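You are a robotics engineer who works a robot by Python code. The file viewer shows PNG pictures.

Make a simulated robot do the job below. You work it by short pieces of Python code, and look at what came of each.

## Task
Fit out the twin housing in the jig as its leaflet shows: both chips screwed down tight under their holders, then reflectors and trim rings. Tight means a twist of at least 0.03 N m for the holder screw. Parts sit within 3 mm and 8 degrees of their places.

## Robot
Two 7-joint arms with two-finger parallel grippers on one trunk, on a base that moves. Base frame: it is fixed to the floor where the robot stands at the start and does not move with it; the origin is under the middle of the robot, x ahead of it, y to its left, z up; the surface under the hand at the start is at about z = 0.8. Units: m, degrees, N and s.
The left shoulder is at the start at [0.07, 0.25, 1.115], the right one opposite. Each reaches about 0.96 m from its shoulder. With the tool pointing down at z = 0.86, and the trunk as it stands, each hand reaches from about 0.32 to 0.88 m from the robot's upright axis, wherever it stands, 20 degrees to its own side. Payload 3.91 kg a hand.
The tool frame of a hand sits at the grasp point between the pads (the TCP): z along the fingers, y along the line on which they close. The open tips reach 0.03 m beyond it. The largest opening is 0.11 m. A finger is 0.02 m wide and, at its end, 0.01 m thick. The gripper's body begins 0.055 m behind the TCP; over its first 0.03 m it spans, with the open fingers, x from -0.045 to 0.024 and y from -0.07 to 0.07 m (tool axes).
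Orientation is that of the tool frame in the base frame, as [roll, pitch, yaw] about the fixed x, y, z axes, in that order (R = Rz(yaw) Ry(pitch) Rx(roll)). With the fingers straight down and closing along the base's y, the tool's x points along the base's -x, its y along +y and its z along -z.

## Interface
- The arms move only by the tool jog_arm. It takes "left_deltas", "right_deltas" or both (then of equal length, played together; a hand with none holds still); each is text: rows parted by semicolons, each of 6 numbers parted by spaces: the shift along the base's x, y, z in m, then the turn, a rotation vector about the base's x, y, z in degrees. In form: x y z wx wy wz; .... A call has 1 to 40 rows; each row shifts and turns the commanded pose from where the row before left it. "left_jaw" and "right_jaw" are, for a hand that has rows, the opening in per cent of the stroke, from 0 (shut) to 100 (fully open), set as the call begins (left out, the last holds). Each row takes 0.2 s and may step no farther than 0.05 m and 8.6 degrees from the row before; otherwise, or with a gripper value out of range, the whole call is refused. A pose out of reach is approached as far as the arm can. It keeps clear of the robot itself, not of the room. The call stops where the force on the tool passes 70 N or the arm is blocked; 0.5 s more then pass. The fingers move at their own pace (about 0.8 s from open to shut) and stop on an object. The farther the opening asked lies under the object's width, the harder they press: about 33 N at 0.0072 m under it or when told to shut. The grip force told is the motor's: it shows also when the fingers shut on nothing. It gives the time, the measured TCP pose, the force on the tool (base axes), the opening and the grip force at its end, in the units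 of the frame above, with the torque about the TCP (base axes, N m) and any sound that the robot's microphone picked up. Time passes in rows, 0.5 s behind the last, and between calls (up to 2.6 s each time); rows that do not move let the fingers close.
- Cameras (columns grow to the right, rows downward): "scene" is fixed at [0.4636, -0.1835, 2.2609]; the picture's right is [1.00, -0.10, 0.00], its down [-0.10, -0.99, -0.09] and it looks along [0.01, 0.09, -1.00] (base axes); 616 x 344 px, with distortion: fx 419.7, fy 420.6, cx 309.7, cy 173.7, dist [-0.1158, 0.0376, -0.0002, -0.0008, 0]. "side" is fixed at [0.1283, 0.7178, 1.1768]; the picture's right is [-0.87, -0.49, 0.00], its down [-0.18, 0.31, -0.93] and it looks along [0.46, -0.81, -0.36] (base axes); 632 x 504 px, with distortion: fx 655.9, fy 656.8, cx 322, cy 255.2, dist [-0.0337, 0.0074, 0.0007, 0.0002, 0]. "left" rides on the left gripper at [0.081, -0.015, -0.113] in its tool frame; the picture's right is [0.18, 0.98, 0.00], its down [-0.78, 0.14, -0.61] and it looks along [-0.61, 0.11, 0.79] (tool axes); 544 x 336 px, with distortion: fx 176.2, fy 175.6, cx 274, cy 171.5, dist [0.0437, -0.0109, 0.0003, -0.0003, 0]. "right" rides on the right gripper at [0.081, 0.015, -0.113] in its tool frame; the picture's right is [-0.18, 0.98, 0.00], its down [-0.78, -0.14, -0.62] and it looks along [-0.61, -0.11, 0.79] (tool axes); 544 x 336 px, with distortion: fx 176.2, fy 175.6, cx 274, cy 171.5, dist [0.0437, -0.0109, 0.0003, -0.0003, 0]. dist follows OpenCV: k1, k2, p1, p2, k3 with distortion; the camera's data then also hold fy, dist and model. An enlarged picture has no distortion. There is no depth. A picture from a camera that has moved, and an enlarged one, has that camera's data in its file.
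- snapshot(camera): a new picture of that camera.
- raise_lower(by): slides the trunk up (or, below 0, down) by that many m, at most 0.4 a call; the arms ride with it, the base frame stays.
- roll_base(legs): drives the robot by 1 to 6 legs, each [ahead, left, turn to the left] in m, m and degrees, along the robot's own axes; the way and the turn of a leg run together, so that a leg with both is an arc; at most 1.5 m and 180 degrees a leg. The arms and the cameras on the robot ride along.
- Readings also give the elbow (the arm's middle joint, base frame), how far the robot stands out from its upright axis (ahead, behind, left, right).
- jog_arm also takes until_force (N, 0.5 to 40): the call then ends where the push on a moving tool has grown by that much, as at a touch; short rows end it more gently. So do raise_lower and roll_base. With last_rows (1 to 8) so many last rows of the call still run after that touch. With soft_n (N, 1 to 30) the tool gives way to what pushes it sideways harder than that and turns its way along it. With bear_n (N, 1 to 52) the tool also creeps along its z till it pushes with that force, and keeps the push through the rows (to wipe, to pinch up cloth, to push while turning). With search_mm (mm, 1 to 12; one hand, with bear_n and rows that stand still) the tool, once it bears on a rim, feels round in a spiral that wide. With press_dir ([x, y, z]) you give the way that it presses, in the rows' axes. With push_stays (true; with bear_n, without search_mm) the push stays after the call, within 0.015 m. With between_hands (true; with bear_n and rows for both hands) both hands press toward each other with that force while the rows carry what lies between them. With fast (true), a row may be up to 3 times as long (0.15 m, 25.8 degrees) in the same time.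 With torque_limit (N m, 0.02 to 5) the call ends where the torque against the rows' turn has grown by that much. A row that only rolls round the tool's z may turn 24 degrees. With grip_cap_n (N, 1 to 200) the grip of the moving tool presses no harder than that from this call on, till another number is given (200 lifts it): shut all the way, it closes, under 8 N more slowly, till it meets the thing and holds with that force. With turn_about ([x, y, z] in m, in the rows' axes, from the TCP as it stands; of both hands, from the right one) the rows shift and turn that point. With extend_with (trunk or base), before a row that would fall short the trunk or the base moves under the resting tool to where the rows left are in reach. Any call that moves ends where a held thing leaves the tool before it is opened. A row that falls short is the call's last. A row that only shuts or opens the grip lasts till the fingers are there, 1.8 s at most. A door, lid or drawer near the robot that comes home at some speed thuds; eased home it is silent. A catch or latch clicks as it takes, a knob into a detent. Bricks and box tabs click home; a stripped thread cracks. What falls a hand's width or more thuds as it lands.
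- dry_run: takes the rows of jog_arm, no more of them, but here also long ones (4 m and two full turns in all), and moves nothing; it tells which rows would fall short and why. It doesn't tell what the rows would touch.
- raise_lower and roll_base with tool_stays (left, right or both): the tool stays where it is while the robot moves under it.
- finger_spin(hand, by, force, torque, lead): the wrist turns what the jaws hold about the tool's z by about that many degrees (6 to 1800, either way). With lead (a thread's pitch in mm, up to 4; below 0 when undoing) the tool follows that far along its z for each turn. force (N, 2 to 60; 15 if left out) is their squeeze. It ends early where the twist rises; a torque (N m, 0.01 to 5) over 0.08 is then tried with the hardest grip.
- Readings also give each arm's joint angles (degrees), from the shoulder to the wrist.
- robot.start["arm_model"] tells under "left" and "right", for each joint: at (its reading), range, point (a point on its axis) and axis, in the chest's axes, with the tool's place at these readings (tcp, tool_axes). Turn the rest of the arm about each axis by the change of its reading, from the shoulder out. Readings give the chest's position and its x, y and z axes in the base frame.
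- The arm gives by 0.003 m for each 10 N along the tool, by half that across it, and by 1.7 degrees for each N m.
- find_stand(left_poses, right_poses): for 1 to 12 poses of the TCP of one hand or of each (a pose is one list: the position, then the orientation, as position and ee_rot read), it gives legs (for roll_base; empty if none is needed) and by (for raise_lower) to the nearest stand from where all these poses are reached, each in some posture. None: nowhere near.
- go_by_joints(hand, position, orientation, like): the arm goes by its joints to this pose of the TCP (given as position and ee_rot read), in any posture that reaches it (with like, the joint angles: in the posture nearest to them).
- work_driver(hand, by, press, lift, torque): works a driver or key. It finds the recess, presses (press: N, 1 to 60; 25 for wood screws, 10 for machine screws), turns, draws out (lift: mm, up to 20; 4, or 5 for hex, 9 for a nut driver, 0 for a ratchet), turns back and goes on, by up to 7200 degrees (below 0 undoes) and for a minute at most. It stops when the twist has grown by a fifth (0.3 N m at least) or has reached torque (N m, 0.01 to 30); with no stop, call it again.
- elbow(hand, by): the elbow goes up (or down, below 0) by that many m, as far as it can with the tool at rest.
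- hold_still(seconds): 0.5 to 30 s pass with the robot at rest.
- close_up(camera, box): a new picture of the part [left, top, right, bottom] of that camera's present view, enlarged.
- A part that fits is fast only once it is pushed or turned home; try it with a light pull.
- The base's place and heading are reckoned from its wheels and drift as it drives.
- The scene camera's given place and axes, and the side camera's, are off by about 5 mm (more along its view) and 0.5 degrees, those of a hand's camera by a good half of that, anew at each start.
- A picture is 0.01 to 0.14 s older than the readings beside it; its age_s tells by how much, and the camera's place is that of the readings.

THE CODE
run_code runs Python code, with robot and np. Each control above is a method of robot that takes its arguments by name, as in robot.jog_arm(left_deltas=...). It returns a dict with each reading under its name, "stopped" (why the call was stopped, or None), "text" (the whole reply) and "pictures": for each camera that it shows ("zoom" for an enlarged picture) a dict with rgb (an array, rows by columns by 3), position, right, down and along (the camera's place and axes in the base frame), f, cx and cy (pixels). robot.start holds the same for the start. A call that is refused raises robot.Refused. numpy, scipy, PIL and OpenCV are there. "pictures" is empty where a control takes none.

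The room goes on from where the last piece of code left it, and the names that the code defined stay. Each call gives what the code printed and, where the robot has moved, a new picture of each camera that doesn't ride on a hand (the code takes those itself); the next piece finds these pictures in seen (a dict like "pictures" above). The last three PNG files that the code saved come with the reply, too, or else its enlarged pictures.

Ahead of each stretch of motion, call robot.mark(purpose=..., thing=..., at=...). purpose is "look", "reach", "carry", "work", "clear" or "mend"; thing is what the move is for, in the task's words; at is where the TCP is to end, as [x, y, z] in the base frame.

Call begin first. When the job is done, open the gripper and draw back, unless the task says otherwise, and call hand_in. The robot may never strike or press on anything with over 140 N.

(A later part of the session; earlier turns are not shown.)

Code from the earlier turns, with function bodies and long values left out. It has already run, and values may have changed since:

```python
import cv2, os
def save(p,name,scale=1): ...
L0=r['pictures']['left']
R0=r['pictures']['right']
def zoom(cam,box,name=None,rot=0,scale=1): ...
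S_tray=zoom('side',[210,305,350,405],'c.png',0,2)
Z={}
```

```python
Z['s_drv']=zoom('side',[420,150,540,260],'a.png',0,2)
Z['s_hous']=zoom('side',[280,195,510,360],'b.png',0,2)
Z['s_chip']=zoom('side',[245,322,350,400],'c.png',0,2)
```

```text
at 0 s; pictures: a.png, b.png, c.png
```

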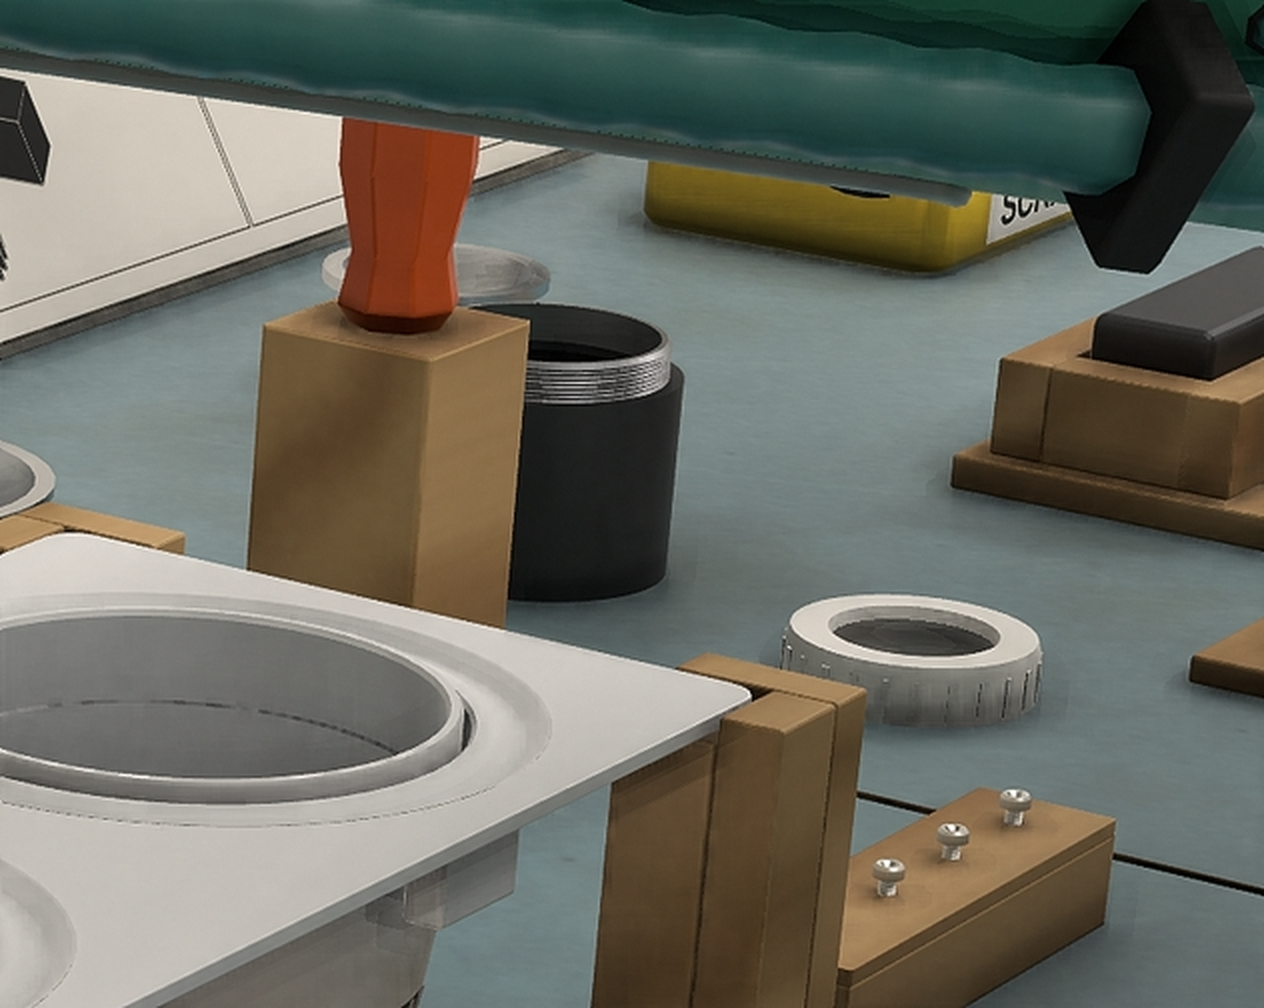

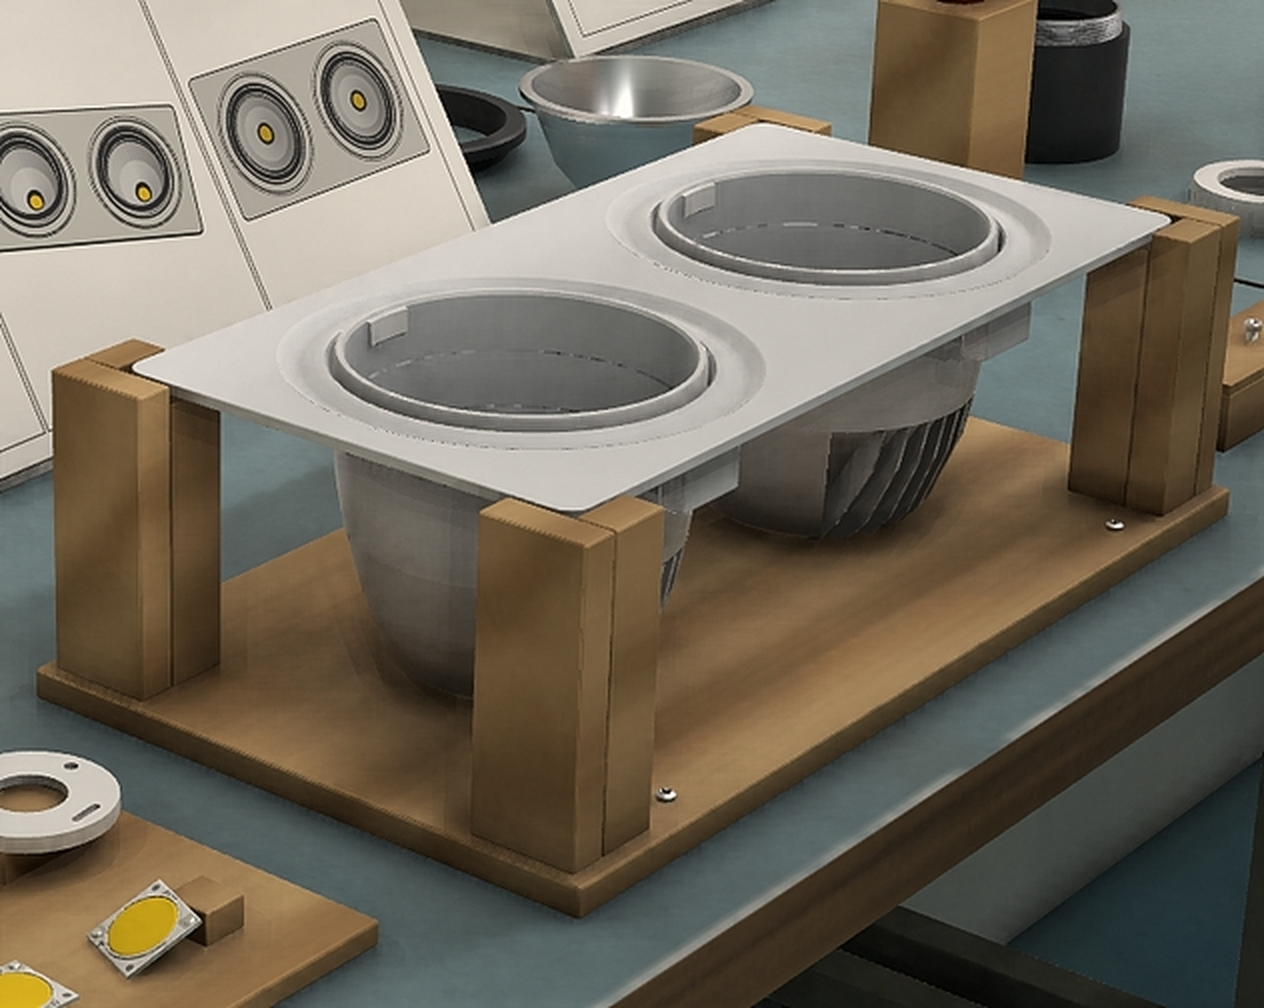

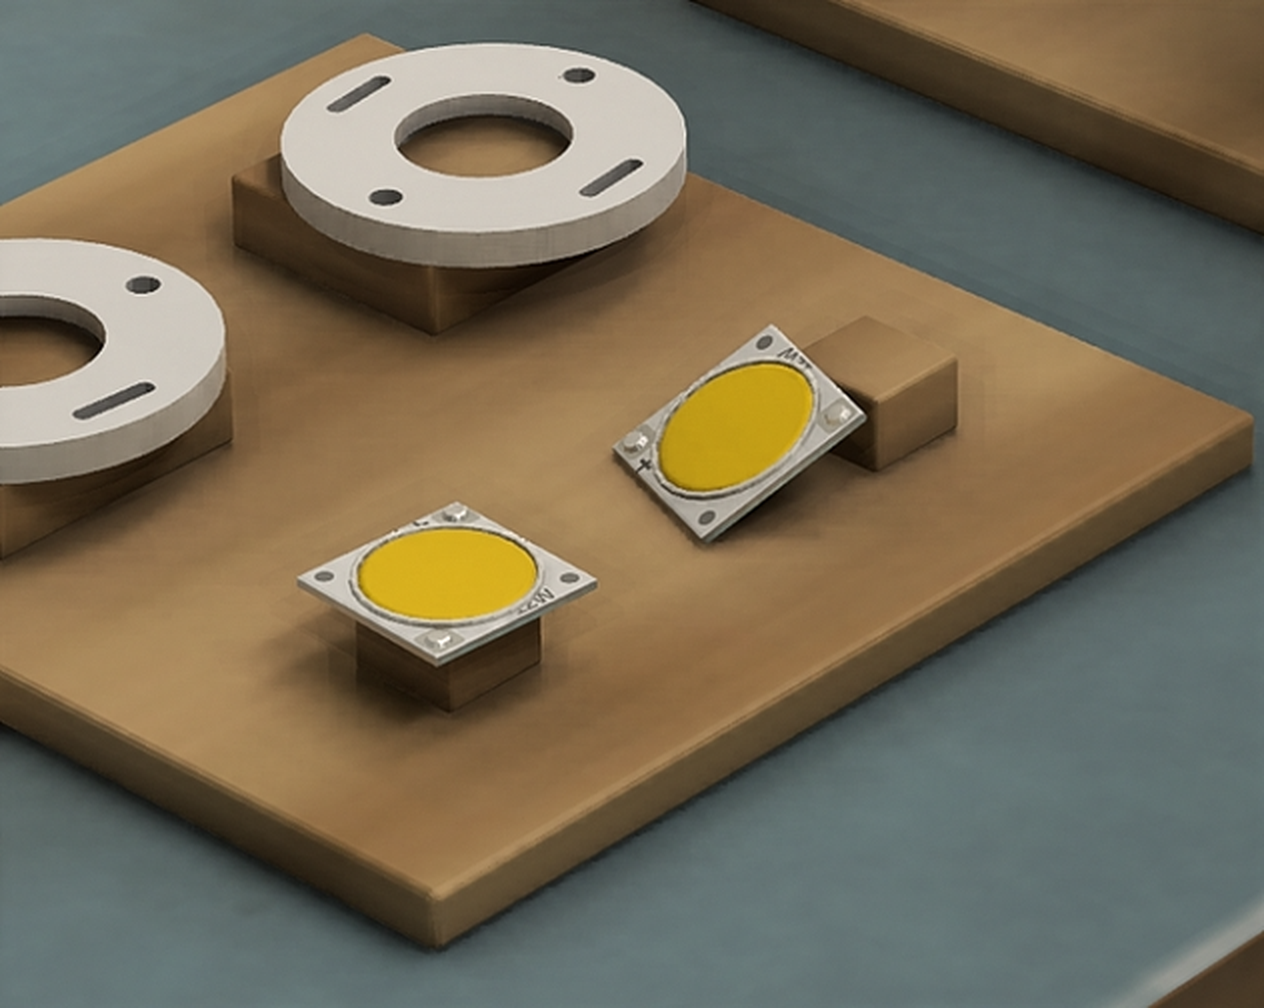

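```python
from scipy.spatial.transform import Rotation as Rot
from scipy.optimize import least_squares
np.set_printoptions(precision=4,suppress=True,linewidth=160)
Z['s_tray']=S_tray
def ray(p,u,v,s=1):
    u=u/s-0.5*(s!=1); v=v/s-0.5*(s!=1)
    x=(u-p['cx'])/p['f']; y=(v-p['cy'])/p.get('fy',p['f'])
    if 'dist' in p and p['dist'] is not None:
        q=cv2.undistortPoints(np.array([[[x,y]]],float),np.eye(3),np.array(p['dist'],float))[0,0]; x,y=q
    d=np.array(p['along'])+x*np.array(p['right'])+y*np.array(p['down'])
    return np.array(p['position']),d/np.linalg.norm(d)
def onz(p,u,v,z,s=2):
    o,d=ray(p,u,v,s); return o+d*(z-o[2])/d[2]
def tri(*rays):
    A=np.zeros((3,3));b=np.zeros(3)
    for o,d in rays:
        M=np.eye(3)-np.outer(d,d);A+=M;b+=M@o
    X=np.linalg.solve(A,b)
    return X,[np.linalg.norm(np.cross(X-o,d)) for o,d in rays]
def T(name,*obs):
    X,e=tri(*[ray(Z[k],u,v,2) for k,u,v in obs]); print(name,X,np.round(np.array(e)*1000,1)); return X
T('tray1',('scene_tray',371,152),('s_tray',645,855))
T('tray2',('scene_tray',324,519),('s_tray',1254,494))
T('tray3',('scene_tray',735,569),('s_tray',591,205))
for n,a,b in [('H1a',(651,212),(223,476)),('H1b',(628,315),(424,392)),('H2a',(601,406),(605,327)),('H2b',(601,513),(751,236))]:
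    T(n,('scene_tray',*a),('s_tray',*b))
C1=[T('c1',('scene_tray',*a),('s_chip',*b)) for a,b in [((417,204),(438,660)),((483,215),(299,581)),((470,280),(456,503)),((405,268),(597,581))]]
C2=[T('c2',('scene_tray',*a),('s_chip',*b)) for a,b in [((423,349),(706,540)),((478,374),(613,449)),((451,422),(772,324)),((394,393),(865,415))]]
for C in (C1,C2):
    C=np.array(C); print(C.mean(0),[ (np.linalg.norm(C[i]-C[i-1]), (C[i]-C[i-1])) for i in range(4)])
T('post2 top',('scene_tray',397,452),('s_chip',957,361))
T('post2 top',('scene_tray',400,411),('s_chip',876,399))
T('post2 top',('scene_tray',437,457),('s_chip',866,315))
T('jig screw',('scene_hous',372,186),('s_hous',666,793))
T('jig post',('scene_tray',214,588),('s_hous',584,545))
T('jig post',('scene_tray',765,655),('s_hous',52,371))
T('jig post',('scene_hous2',281,572),('s_hous',1239,216))
T('hole a',('scene_hous2',605,279),('r_h1',499,348))
T('hole b',('scene_hous2',592,386),('r_h1',362,343))
T('scr a',('scene_hous2',519,297),('r_h1',493,223))
T('scr b',('scene_hous2',514,345),('r_h1',429,221))
```

```text
tray1 [0.4425 0.2412 0.8073] [0.8 0.8]
tray2 [0.4195 0.1352 0.8074] [1.2 1.2]
tray3 [0.5354 0.1093 0.8075] [1.1 1.1]
H1a [0.5211 0.2125 0.8198] [1.1 1.1]
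H1b [0.5117 0.1831 0.8199] [1.1 1.1]
H2a [0.5014 0.1575 0.8198] [1.1 1.1]
H2b [0.4985 0.1267 0.8198] [1.2 1.2]
c1 [0.4545 0.2219 0.8169] [0.9 0.9]
c1 [0.4727 0.2167 0.8168] [0.5 0.5]
c1 [0.4676 0.1984 0.8167] [0.9 0.9]
c1 [0.4494 0.2037 0.8167] [1. 1.]
c2 [0.452  0.1815 0.8088] [0.7 0.7]
c2 [0.4671 0.1725 0.8095] [0.8 0.8]
c2 [0.4584 0.1575 0.8177] [1.1 1.1]
c2 [0.4429 0.1675 0.8173] [1. 1.]
[0.461  0.2102 0.8168] [(np.float64(0.01892293068593632), array([0.0051, 0.0182, 0.0002])), (np.float64(0.018971441149428638), array([ 0.0182, -0.0052, -0.0001])), (np.float64(0.01906898040911706), array([-0.0052, -0.0184, -0.    ])), (np.float64(0.018924413687862504), array([-0.0182,  0.0053,  0.    ]))]
[0.4551 0.1698 0.8133] [(np.float64(0.018691631483524974), array([ 0.0091,  0.0139, -0.0085])), (np.float64(0.017626795343306582), array([ 0.0152, -0.0089,  0.0007])), (np.float64(0.019202342561740155), array([-0.0087, -0.015 ,  0.0082])), (np.float64(0.01848795949150687), array([-0.0156,  0.01  , -0.0004]))]
post2 top [0.4422 0.151  0.815 ] [1.2 1.2]
post2 top [0.4443 0.1625 0.8161] [1.2 1.2]
post2 top [0.4535 0.1483 0.8155] [1.2 1.2]
jig screw [0.3866 0.0607 0.812 ] [1.8 1.8]
jig post [0.3907 0.1021 0.8858] [1.5 1.5]
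jig post [0.5376 0.0695 0.8851] [1.4 1.4]
jig post [ 0.33   -0.1737  0.8858] [2.1 2.1]
hole a [ 0.4254 -0.1048  0.8449] [5.2 5.2]
hole b [ 0.4186 -0.1349  0.854 ] [5. 5.]
scr a [ 0.4018 -0.1075  0.8477] [5.7 5.7]
scr b [ 0.3991 -0.121   0.8517] [5.5 5.5]
at 0 s; pictures: none, as the robot has not moved
```

```python
Z['scene_far']=zoom('scene',[375,135,477,205],'a.png',0,2)
Z['scene_near']=zoom('scene',[300,222,402,280],'b.png',0,2)
Z['l_tray']=zoom('left',[205,0,315,90],'c.png',0,2)
```

```text
at 0 s; pictures: a.png, b.png, c.png
```

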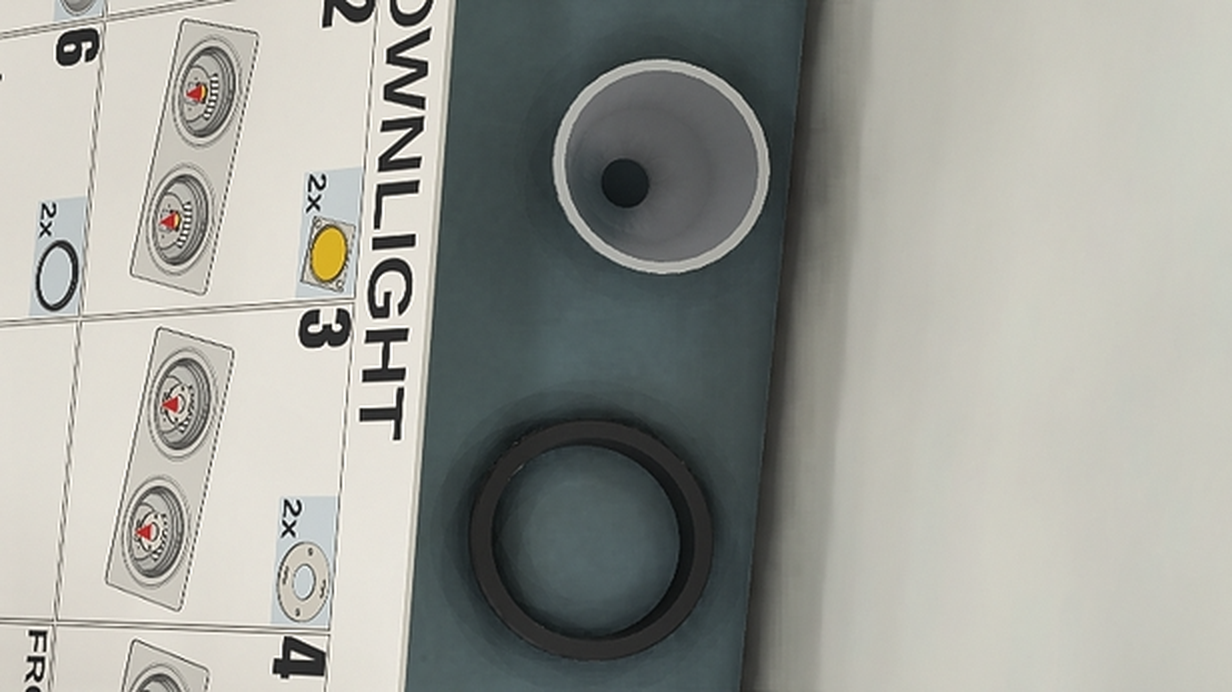

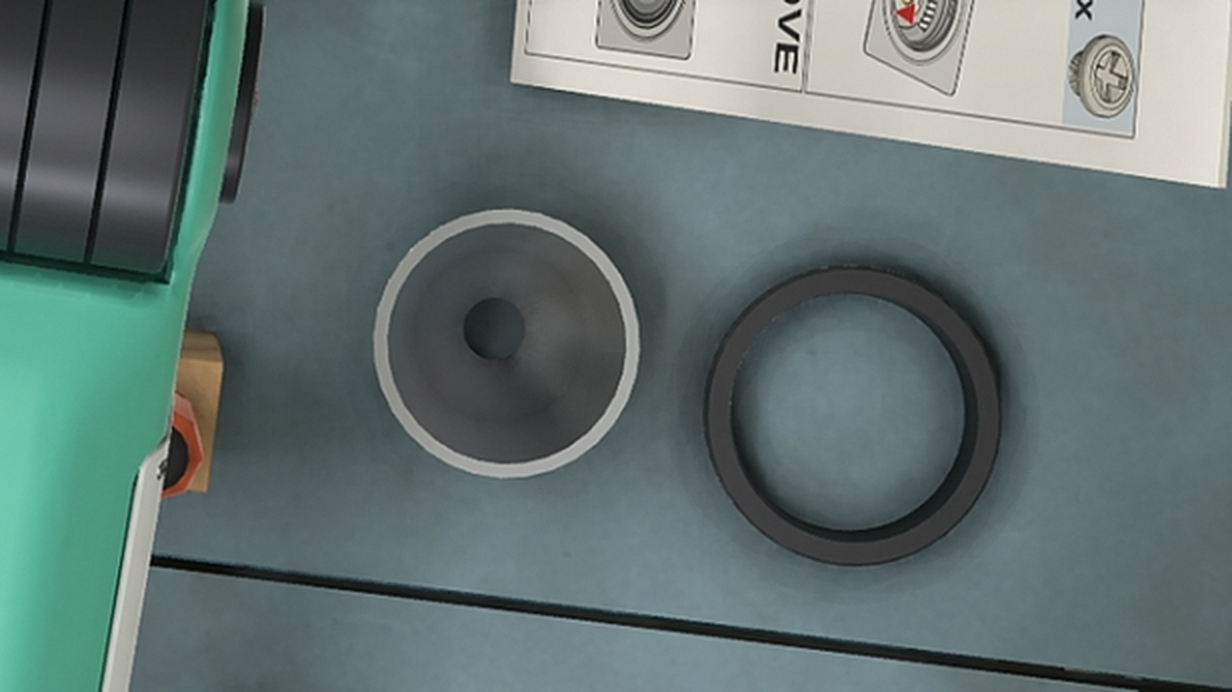

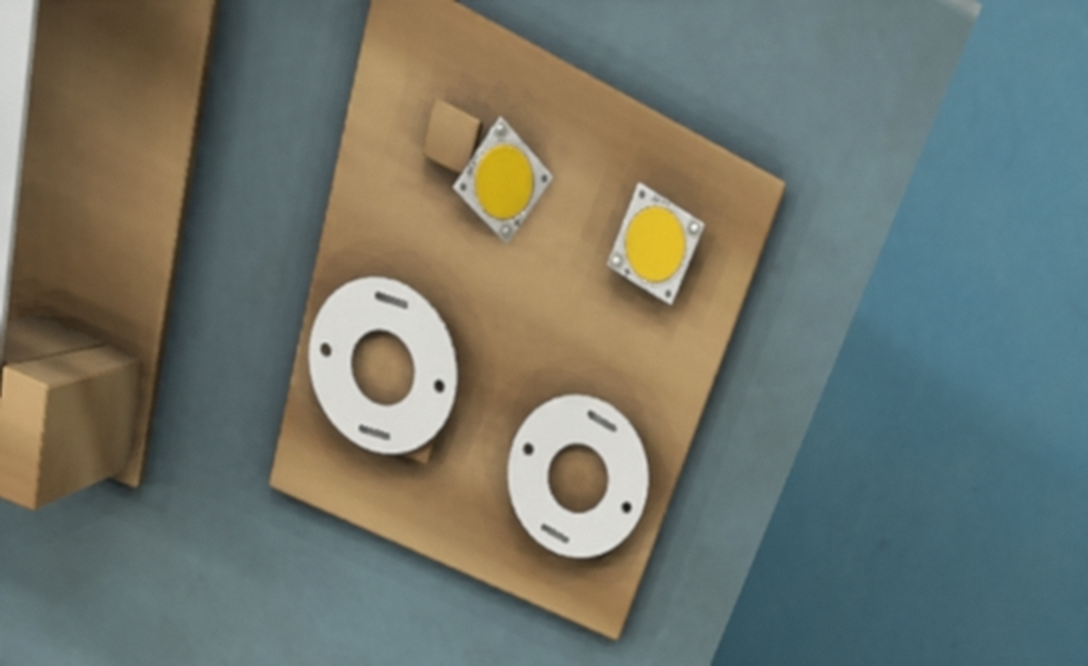

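```python
Z['l_fing']=zoom('left',[130,110,230,200],'a.png',0,2)
Z['l_icon']=zoom('left',[10,160,120,210],'b.png',180,2)
Z['scene_rack']=zoom('scene',[235,205,337,263],'c.png',0,2)
```

```text
at 0 s; pictures: a.png, b.png, c.png
```

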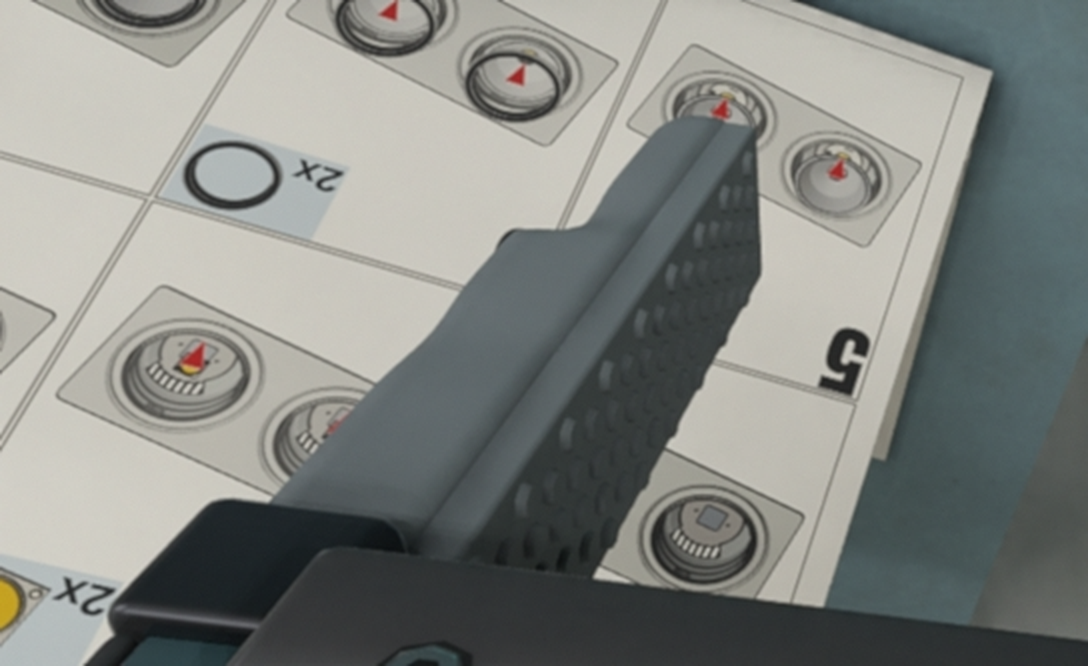

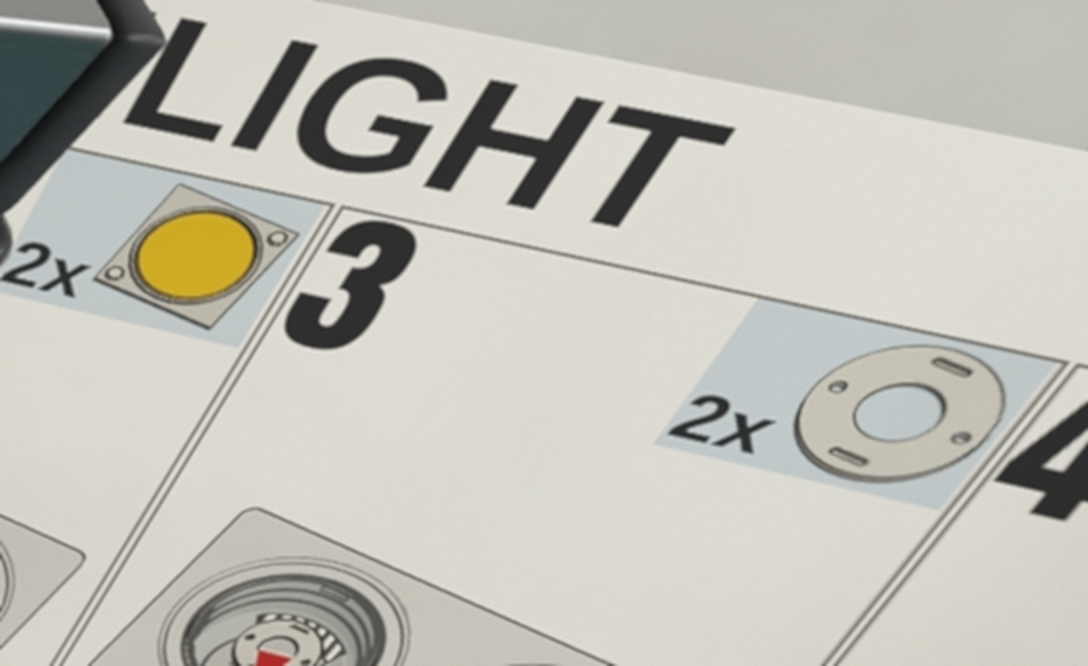

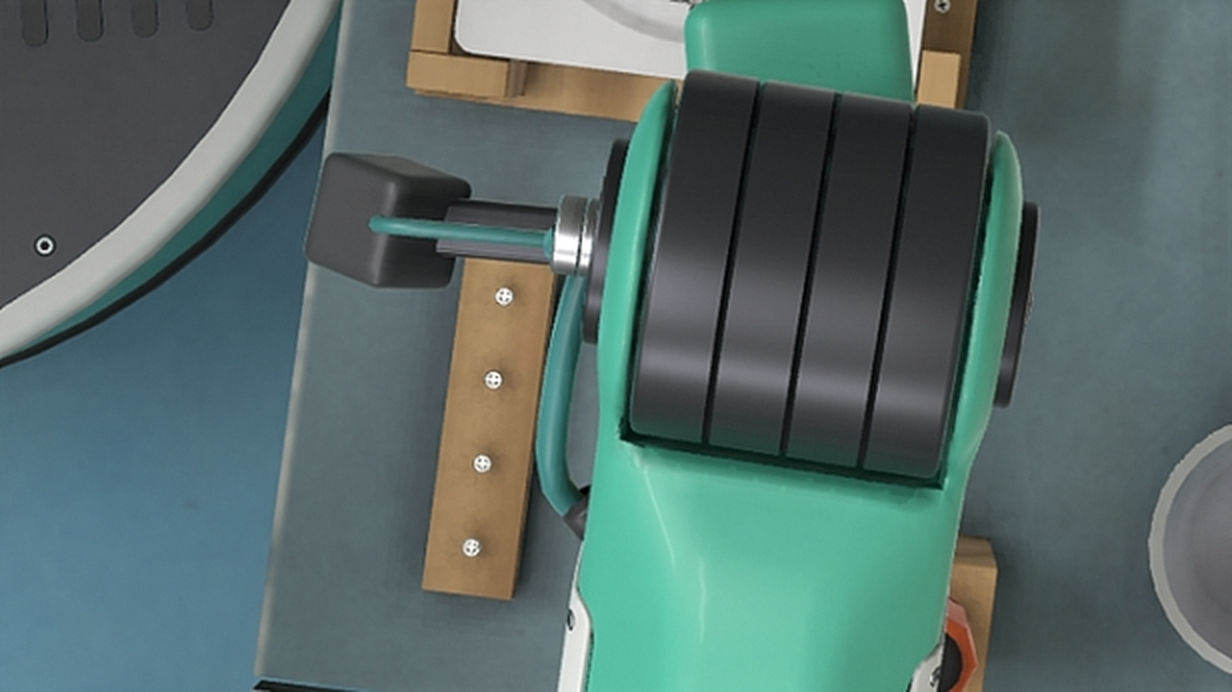

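```python
Z['r_tray']=zoom('right',[425,15,535,105],'a.png',0,2)
Z['r_h2']=zoom('right',[370,20,470,115],'b.png',0,2)
Z['l_h']=zoom('left',[110,0,220,75],'c.png',0,2)
```

```text
at 0 s; pictures: a.png, b.png, c.png
```

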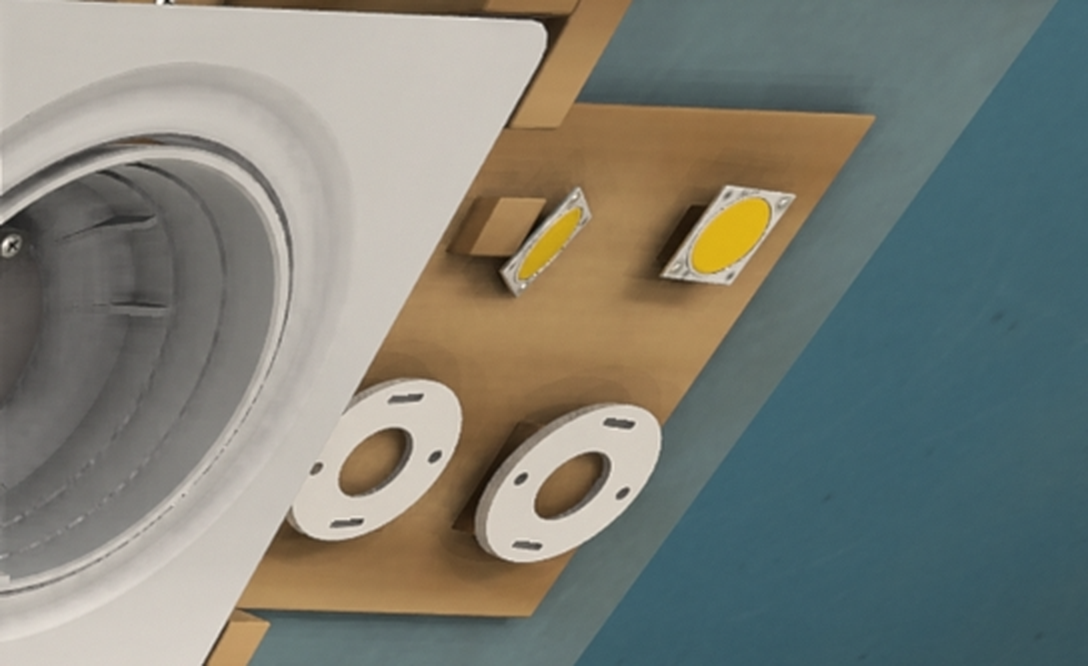

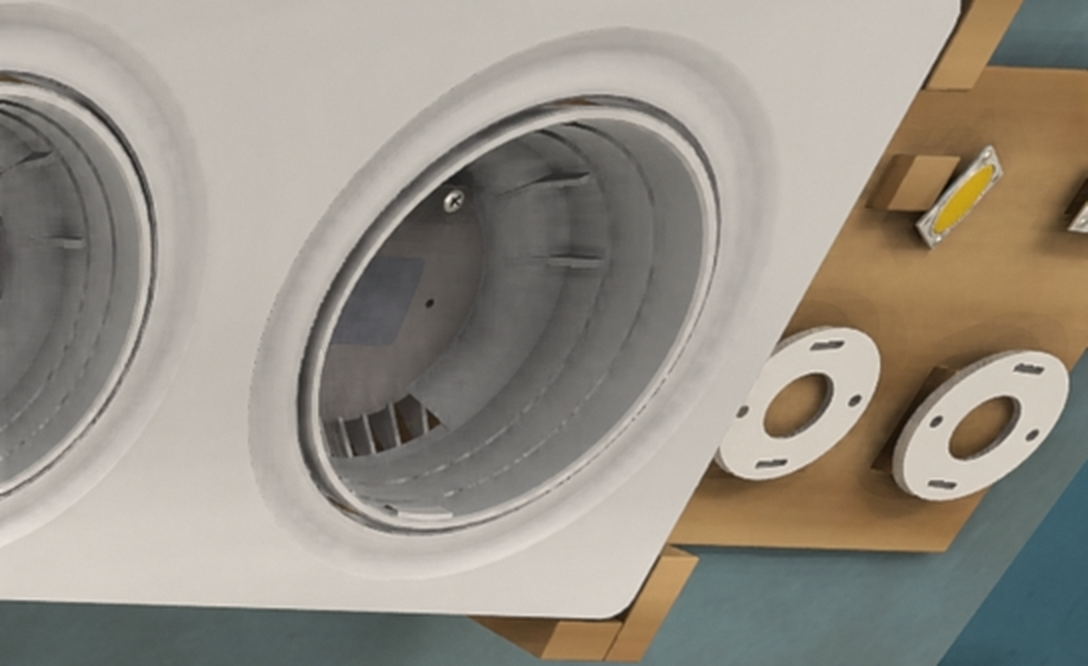

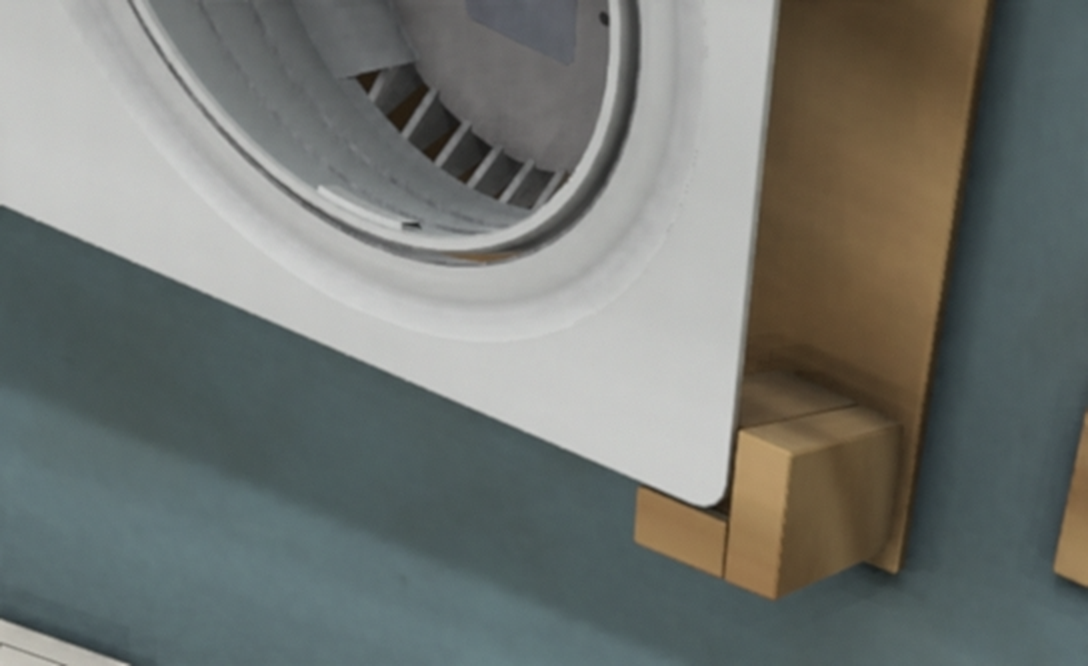

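```python
Z['r_f1']=zoom('right',[160,140,250,200],'a.png',0,2)
Z['r_f2']=zoom('right',[320,118,410,190],'b.png',0,2)
Z['l_f2']=zoom('left',[305,140,400,215],'c.png',0,2)
```

```text
at 0 s; pictures: a.png, b.png, c.png
```

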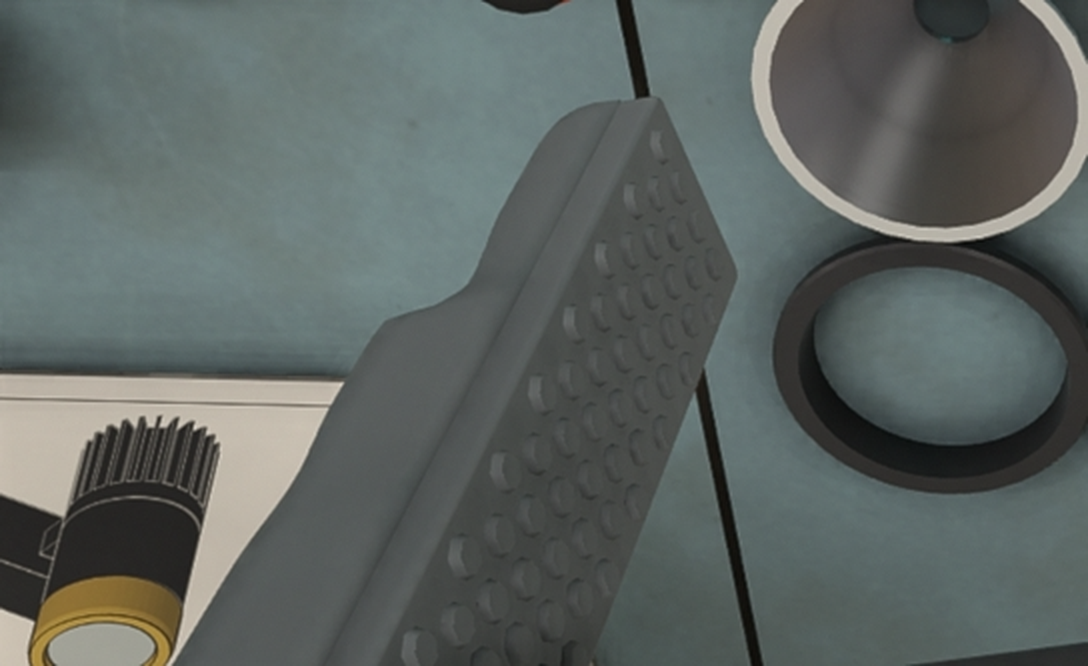

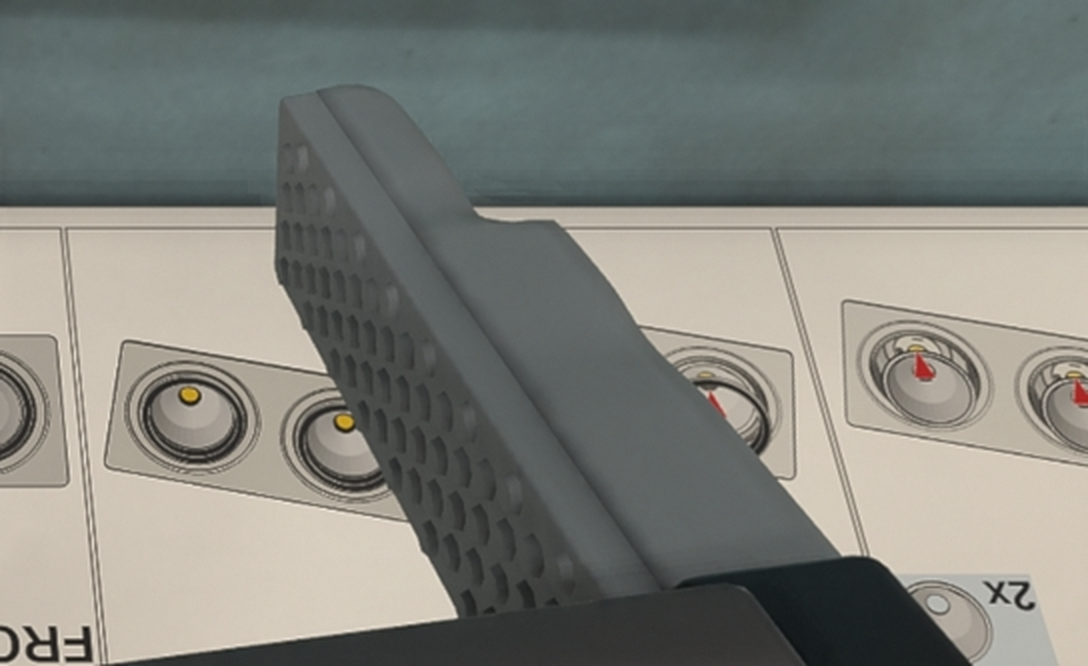

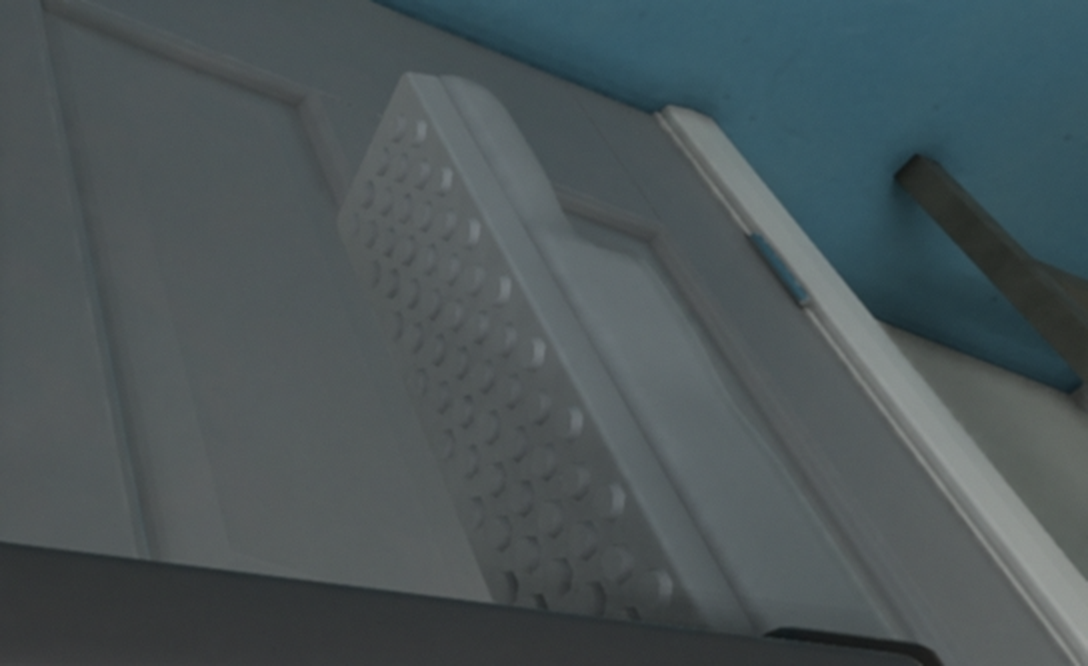

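```python
r=robot.close_up(camera='left',box=[205,0,315,90]); print(r.keys()); print(r['text'])
def Rm(rpy): return Rot.from_euler('xyz',rpy,degrees=True).as_matrix()
for h,p in (('left',L0),('right',R0)):
    R=Rm(robot.start[h+'_ee_rot']); t=np.array(robot.start[h+'_position'])
    print(h,R.T@(p['position']-t),R.T@p['right'],R.T@p['down'],R.T@p['along'])
    print(repr(p['position']),repr(robot.start[h+'_position']), p['position'].dtype, [float(x) for x in p['position']])
print({k:v for k,v in Z['l_tray'].items() if k!='rgb'})
print({k:v for k,v in Z['r_tray'].items() if k!='rgb'})
print([m for m in dir(robot) if not m.startswith('_')])
```

```text
dict_keys(['stopped', 'text', '3.85 times; it has an f, cx and cy of its own', 'pictures'])
3.85 times; it has an f, cx and cy of its own
left [ 0.0831 -0.0138 -0.1109] [0.1772 0.9841 0.0019] [-0.774   0.1406 -0.6173] [-0.6079  0.1079  0.7866]
array([0.4616, 0.2066, 1.2627]) [0.5445, 0.2206, 1.1517] float64 [0.4616, 0.2066, 1.2627]
right [ 0.0796  0.0139 -0.112 ] [-0.1792  0.9838 -0.0001] [-0.7758 -0.1414 -0.615 ] [-0.605  -0.1102  0.7885]
array([ 0.3683, -0.2066,  1.2164]) [0.4479, -0.2204, 1.1044] float64 [0.3683, -0.2066, 1.2164]
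{'position': array([0.4616, 0.2066, 1.2627]), 'right': array([-0.1772,  0.9841,  0.0001]), 'down': array([0.7751, 0.1395, 0.6162]), 'along': array([ 0.6065,  0.1093, -0.7875]), 'f': 677.8, 'cx': 324.5, 'cy': 642.8, 'age_s': 0.119}
{'position': array([ 0.3683, -0.2066,  1.2164]), 'right': array([0.1775, 0.9841, 0.0001]), 'down': array([ 0.776, -0.14 ,  0.615]), 'along': array([ 0.6052, -0.1091, -0.7885]), 'f': 669.0, 'cx': -482.7, 'cy': 576.1, 'age_s': 0.125}
['Refused', 'start']
at 0 s; pictures: 032_zoom.png
```

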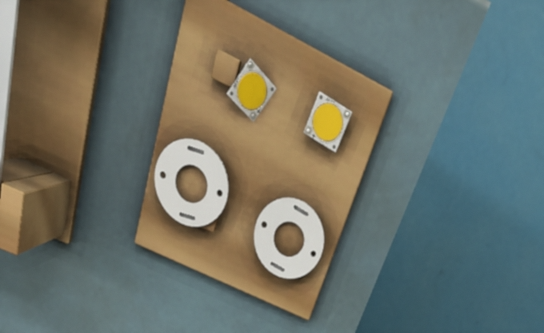

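```python
ST={k:v for k,v in robot.start.items() if k not in('pictures','arm_model')}
def toolpose(h,st=None):
    st=st or ST
    return np.array(st[h+'_position']),Rm(st[h+'_ee_rot'])
def camof(k): 
    return {'scene':'scene','s':'side','l':'left','r':'right'}[k.split('_')[0]]
for k,p in Z.items():
    p['cam']=camof(k)
    if p['cam'] in('left','right'):
        p['tool']=toolpose(p['cam']); p['w']=ST[p['cam']+'_grip_width']
CAMS=['scene','side','left','right']
COR={c:np.zeros(6) for c in CAMS}
def campose(p,cor=None):
    cor=COR[p['cam']] if cor is None else cor
    Rc=np.array([p['right'],p['down'],p['along']]).T
    U,_,Vt=np.linalg.svd(Rc); Rc=U@Vt
    return np.array(p['position'])+Rc@cor[:3], Rc@Rot.from_rotvec(cor[3:]).as_matrix()
def proj(p,X,s=2,cor=None):
    o,Rc=campose(p,cor); q=(np.atleast_2d(X)-o)@Rc
    x=q[:,0]/q[:,2]; y=q[:,1]/q[:,2]
    if p.get('dist') is not None:
        k1,k2,p1,p2,k3=p['dist']; r2=x*x+y*y; g=1+k1*r2+k2*r2*r2
        x,y=x*g+2*p1*x*y+p2*(r2+2*x*x), y*g+p1*(r2+2*y*y)+2*p2*x*y
    uv=np.stack([x*p['f']+p['cx'],y*p.get('fy',p['f'])+p['cy']],1)
    uv=(uv+0.5)*s
    return uv if np.ndim(X)>1 else uv[0]
def ray(p,u,v,s=2):
    u=u/s-0.5; v=v/s-0.5
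    x=(u-p['cx'])/p['f']; y=(v-p['cy'])/p.get('fy',p['f'])
    if p.get('dist') is not None:
        x,y=cv2.undistortPoints(np.array([[[x,y]]],float),np.eye(3),np.array(p['dist'],float))[0,0]
    o,Rc=campose(p); d=Rc@np.array([x,y,1.]); return o,d/np.linalg.norm(d)
OBS={
'tray1':[('scene_tray',371,152),('s_tray',645,855),('s_chip',435,896),('l_tray',786,184),('r_tray',875,116)],
'tray2':[('scene_tray',324,519),('s_tray',1254,494),('s_chip',1252,415)],
'tray3':[('scene_tray',735,569),('s_tray',591,205),('s_chip',365,33),('l_tray',270,486)],
'tray4':[('scene_tray',779,201),('l_tray',619,640),('r_tray',529,616)],
'H1a':[('scene_tray',651,212),('s_tray',223,476),('l_tray',626.5,507.5),('r_tray',623,493)],
'H1b':[('scene_tray',628,315),('s_tray',424,392),('s_chip',143,285),('l_tray',528,449),('r_tray',522,479)],
'H2a':[('scene_tray',601,406),('s_tray',605,327),('s_chip',386,197),('l_tray',439,386),('r_tray',435,457)],
'H2b':[('scene_tray',601,513),('s_tray',751,236),('s_chip',579,75),('l_tray',326,349.5),('r_tray',316,468.5)],
'c1a':[('scene_tray',417,204),('s_chip',438,660),('l_tray',705,221),('r_tray',796,193)],
'c1b':[('scene_tray',483,215),('s_chip',299,581),('l_tray',672,305),('r_tray',731,284)],
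'c1c':[('scene_tray',470,280),('s_chip',456,503),('l_tray',607,265),('r_tray',664,277)],
'c1d':[('scene_tray',405,268),('s_chip',597,581),('l_tray',639,182),('r_tray',726,185)],
'c2a':[('scene_tray',423,349),('s_chip',706,539),('l_tray',553,177),('r_tray',593,215)],
'c2b':[('scene_tray',478,374),('s_chip',613,449),('l_tray',508,243),('r_tray',519,296)],
'c2c':[('scene_tray',451,422),('s_chip',772,324),('l_tray',453,189),('r_tray',504,270)],
'c2d':[('scene_tray',394,393),('s_chip',865,415),('l_tray',499,116),('r_tray',580,186)],
'jigscr1':[('scene_hous',372,186),('s_hous',666,793)],
'jigscr2':[('scene_hous2',339,428),('s_hous',1114,524)],
'post1':[('scene_tray',214,588),('s_hous',584,545)],
'post2':[('scene_tray',765,655),('s_hous',52,371),('l_h',775,598),('l_tray',34,508)],
'post3':[('scene_hous2',281,572),('s_hous',1239,216),('s_drv',866,690)],
'Ba':[('scene_hous2',605.5,279),('r_h1',499,348)],
'Bb':[('scene_hous2',592,386),('r_h1',362.5,343)],
'Aa':[('scene_hous',602,274),('r_h2',429.5,303),('l_h',605,18)],
'clB1':[('scene_hous2',519,297),('r_h1',493,223)],
'clB2':[('scene_hous2',514,345),('r_h1',429,221)],
'clA1':[('scene_hous',518,290),('r_h2',454,201)],
's1':[('scene_rack',504,296.5),('r_scr',777,334)],
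's2':[('scene_rack',493,380),('r_scr',608,327),('s_drv',888,865)],
's3':[('scene_rack',482,463.5),('r_scr',439,320),('s_drv',953,829)],
's4':[('scene_rack',471,547.5),('r_scr',269,313),('s_drv',1015,794)],
'rack1':[('scene_rack',423,589),('r_scr',162,192),('s_drv',1115,821)],
'rack2':[('scene_rack',513,598),('r_scr',198,424),('s_drv',980,787)],
}
# fingertip inner corners: (pic,u,v,sx,sy)
FOBS=[('r_f1',657,96,1,-1),('r_f1',738,275,-1,-1),('r_f2',281,97,1,1),('r_f2',275,268,-1,1),
      ('l_fing',756,126,1,-1),('l_fing',762,270,-1,-1),('l_f2',405,72,1,1),('l_f2',336,222,-1,1)]
PT={}
def bundle(verbose=True):
    global FP
    names=list(OBS)
    X0=[tri(*[ray(Z[k],u,v) for k,u,v in OBS[n]])[0] for n in names]
    x0=np.concatenate([np.concatenate([COR[c] for c in CAMS]),[0.01,0,0.03],np.ravel(X0)])
    def res(x,det=False):
        cor={c:x[6*i:6*i+6] for i,c in enumerate(CAMS)}; a,dl,tz=x[24:27]; P=x[27:].reshape(-1,3); out=[];lab=[]
        for n,X in zip(names,P):
            for k,u,v in OBS[n]:
                out+=list((proj(Z[k],X,2,cor[Z[k]['cam']])-[u,v])/1.2); lab+=[(n,k)]*2
        for k,u,v,sx,sy in FOBS:
            t,R=Z[k]['tool']; X=t+R@np.array([sx*a,sy*(Z[k]['w']/2+dl),tz])
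            out+=list((proj(Z[k],X,2,cor[Z[k]['cam']])-[u,v])/3); lab+=[('f',k)]*2
        for c in CAMS:
            st,sr=(0.004,0.006) if c in('scene','side') else (0.002,0.004)
            out+=list(cor[c][:3]/st)+list(cor[c][3:]/sr); lab+=[('prior',c)]*6
        out+=[(a-0.01)/0.0005,dl/0.0007,(tz-0.03)/0.0005]; lab+=[('fp','')]*3
        return (np.array(out),lab) if det else np.array(out)
    s=least_squares(res,x0,x_scale=1e-3,loss='soft_l1',f_scale=2)
    for i,c in enumerate(CAMS): COR[c]=s.x[6*i:6*i+6]
    FP=s.x[24:27]
    for n,X in zip(names,s.x[27:].reshape(-1,3)): PT[n]=X
    r_,lab=res(s.x,True)
    cov=np.linalg.inv(s.jac.T@s.jac); sd=np.sqrt(np.diag(cov))
    if verbose:
        print('rms',np.sqrt(np.mean(r_**2)),'FP',FP)
        for c in CAMS: print(c,COR[c][:3]*1000,np.degrees(COR[c][3:]))
        print('big',[(l,round(float(e),1)) for l,e in zip(lab,r_) if abs(e)>2.5])
        for i,n in enumerate(names): print(n,PT[n],np.round(sd[27+3*i:30+3*i]*1000,1))
bundle()
```

```text
rms 0.6185449218677911 FP [0.0096 0.0002 0.03  ]
scene [ 1.4257 -0.4746  2.4735] [-0.031   0.2919 -0.4016]
side [-1.7087  0.2236  1.0615] [-0.0706 -0.1353  0.1133]
left [-0.4409  1.693   4.1581] [ 0.2422  0.0374 -0.0057]
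right [-0.6229 -1.6531 -5.0915] [-0.1527 -0.0199  0.3104]
big [(('c2b', 'scene_tray'), 2.8), (('prior', 'right'), -2.5)]
tray1 [0.4488 0.2398 0.804 ] [1.2 0.8 2. ]
tray2 [0.4258 0.1334 0.804 ] [1.1 0.7 1.9]
tray3 [0.5421 0.1082 0.8045] [1.2 0.7 1.9]
tray4 [0.5651 0.2151 0.8038] [1.2 0.9 2.1]
H1a [0.5275 0.2115 0.8168] [1.2 0.8 1.9]
H1b [0.5182 0.1821 0.8167] [1.2 0.7 1.9]
H2a [0.5079 0.1562 0.8166] [1.1 0.7 1.9]
H2b [0.5051 0.1254 0.8166] [1.1 0.6 1.9]
c1a [0.4606 0.2205 0.8134] [1.2 0.8 1.9]
c1b [0.4787 0.2154 0.8135] [1.2 0.8 1.9]
c1c [0.4737 0.1972 0.8136] [1.1 0.7 1.9]
c1d [0.4555 0.2024 0.8134] [1.1 0.7 1.9]
c2a [0.4579 0.1801 0.8056] [1.1 0.7 1.9]
c2b [0.4737 0.1704 0.8056] [1.1 0.7 1.9]
c2c [0.4649 0.156  0.8142] [1.1 0.7 1.9]
c2d [0.449  0.1661 0.814 ] [1.1 0.7 1.9]
jigscr1 [0.3932 0.0587 0.8081] [1.1 0.6 2. ]
jigscr2 [ 0.3506 -0.1361  0.8078] [1.1 0.6 2.1]
post1 [0.3969 0.1002 0.8826] [1.  0.7 1.8]
post2 [0.544  0.0685 0.8825] [1.1 0.6 1.8]
post3 [ 0.3366 -0.1762  0.8817] [1.  0.6 2. ]
Ba [ 0.4302 -0.1015  0.8254] [1.1 0.6 2.4]
Bb [ 0.4238 -0.1315  0.824 ] [1.1 0.5 2.6]
Aa [0.4575 0.0241 0.8254] [1.1 0.6 1.9]
clB1 [ 0.4056 -0.1048  0.8311] [1.1 0.6 2.5]
clB2 [ 0.4029 -0.1181  0.8304] [1.1 0.6 2.6]
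clA1 [0.4332 0.0209 0.8318] [1.1 0.7 2. ]
s1 [ 0.3545 -0.2379  0.8237] [1.1 0.7 6.3]
s2 [ 0.3494 -0.2613  0.8232] [1.1 0.6 2.2]
s3 [ 0.3442 -0.2846  0.8233] [1.1 0.6 2.2]
s4 [ 0.3392 -0.3079  0.8233] [1.1 0.7 2.3]
rack1 [ 0.3237 -0.3189  0.8175] [1.1 0.7 2.3]
rack2 [ 0.3489 -0.3243  0.818 ] [1.1 0.7 2.3]
at 0 s; pictures: none, as the robot has not moved
```

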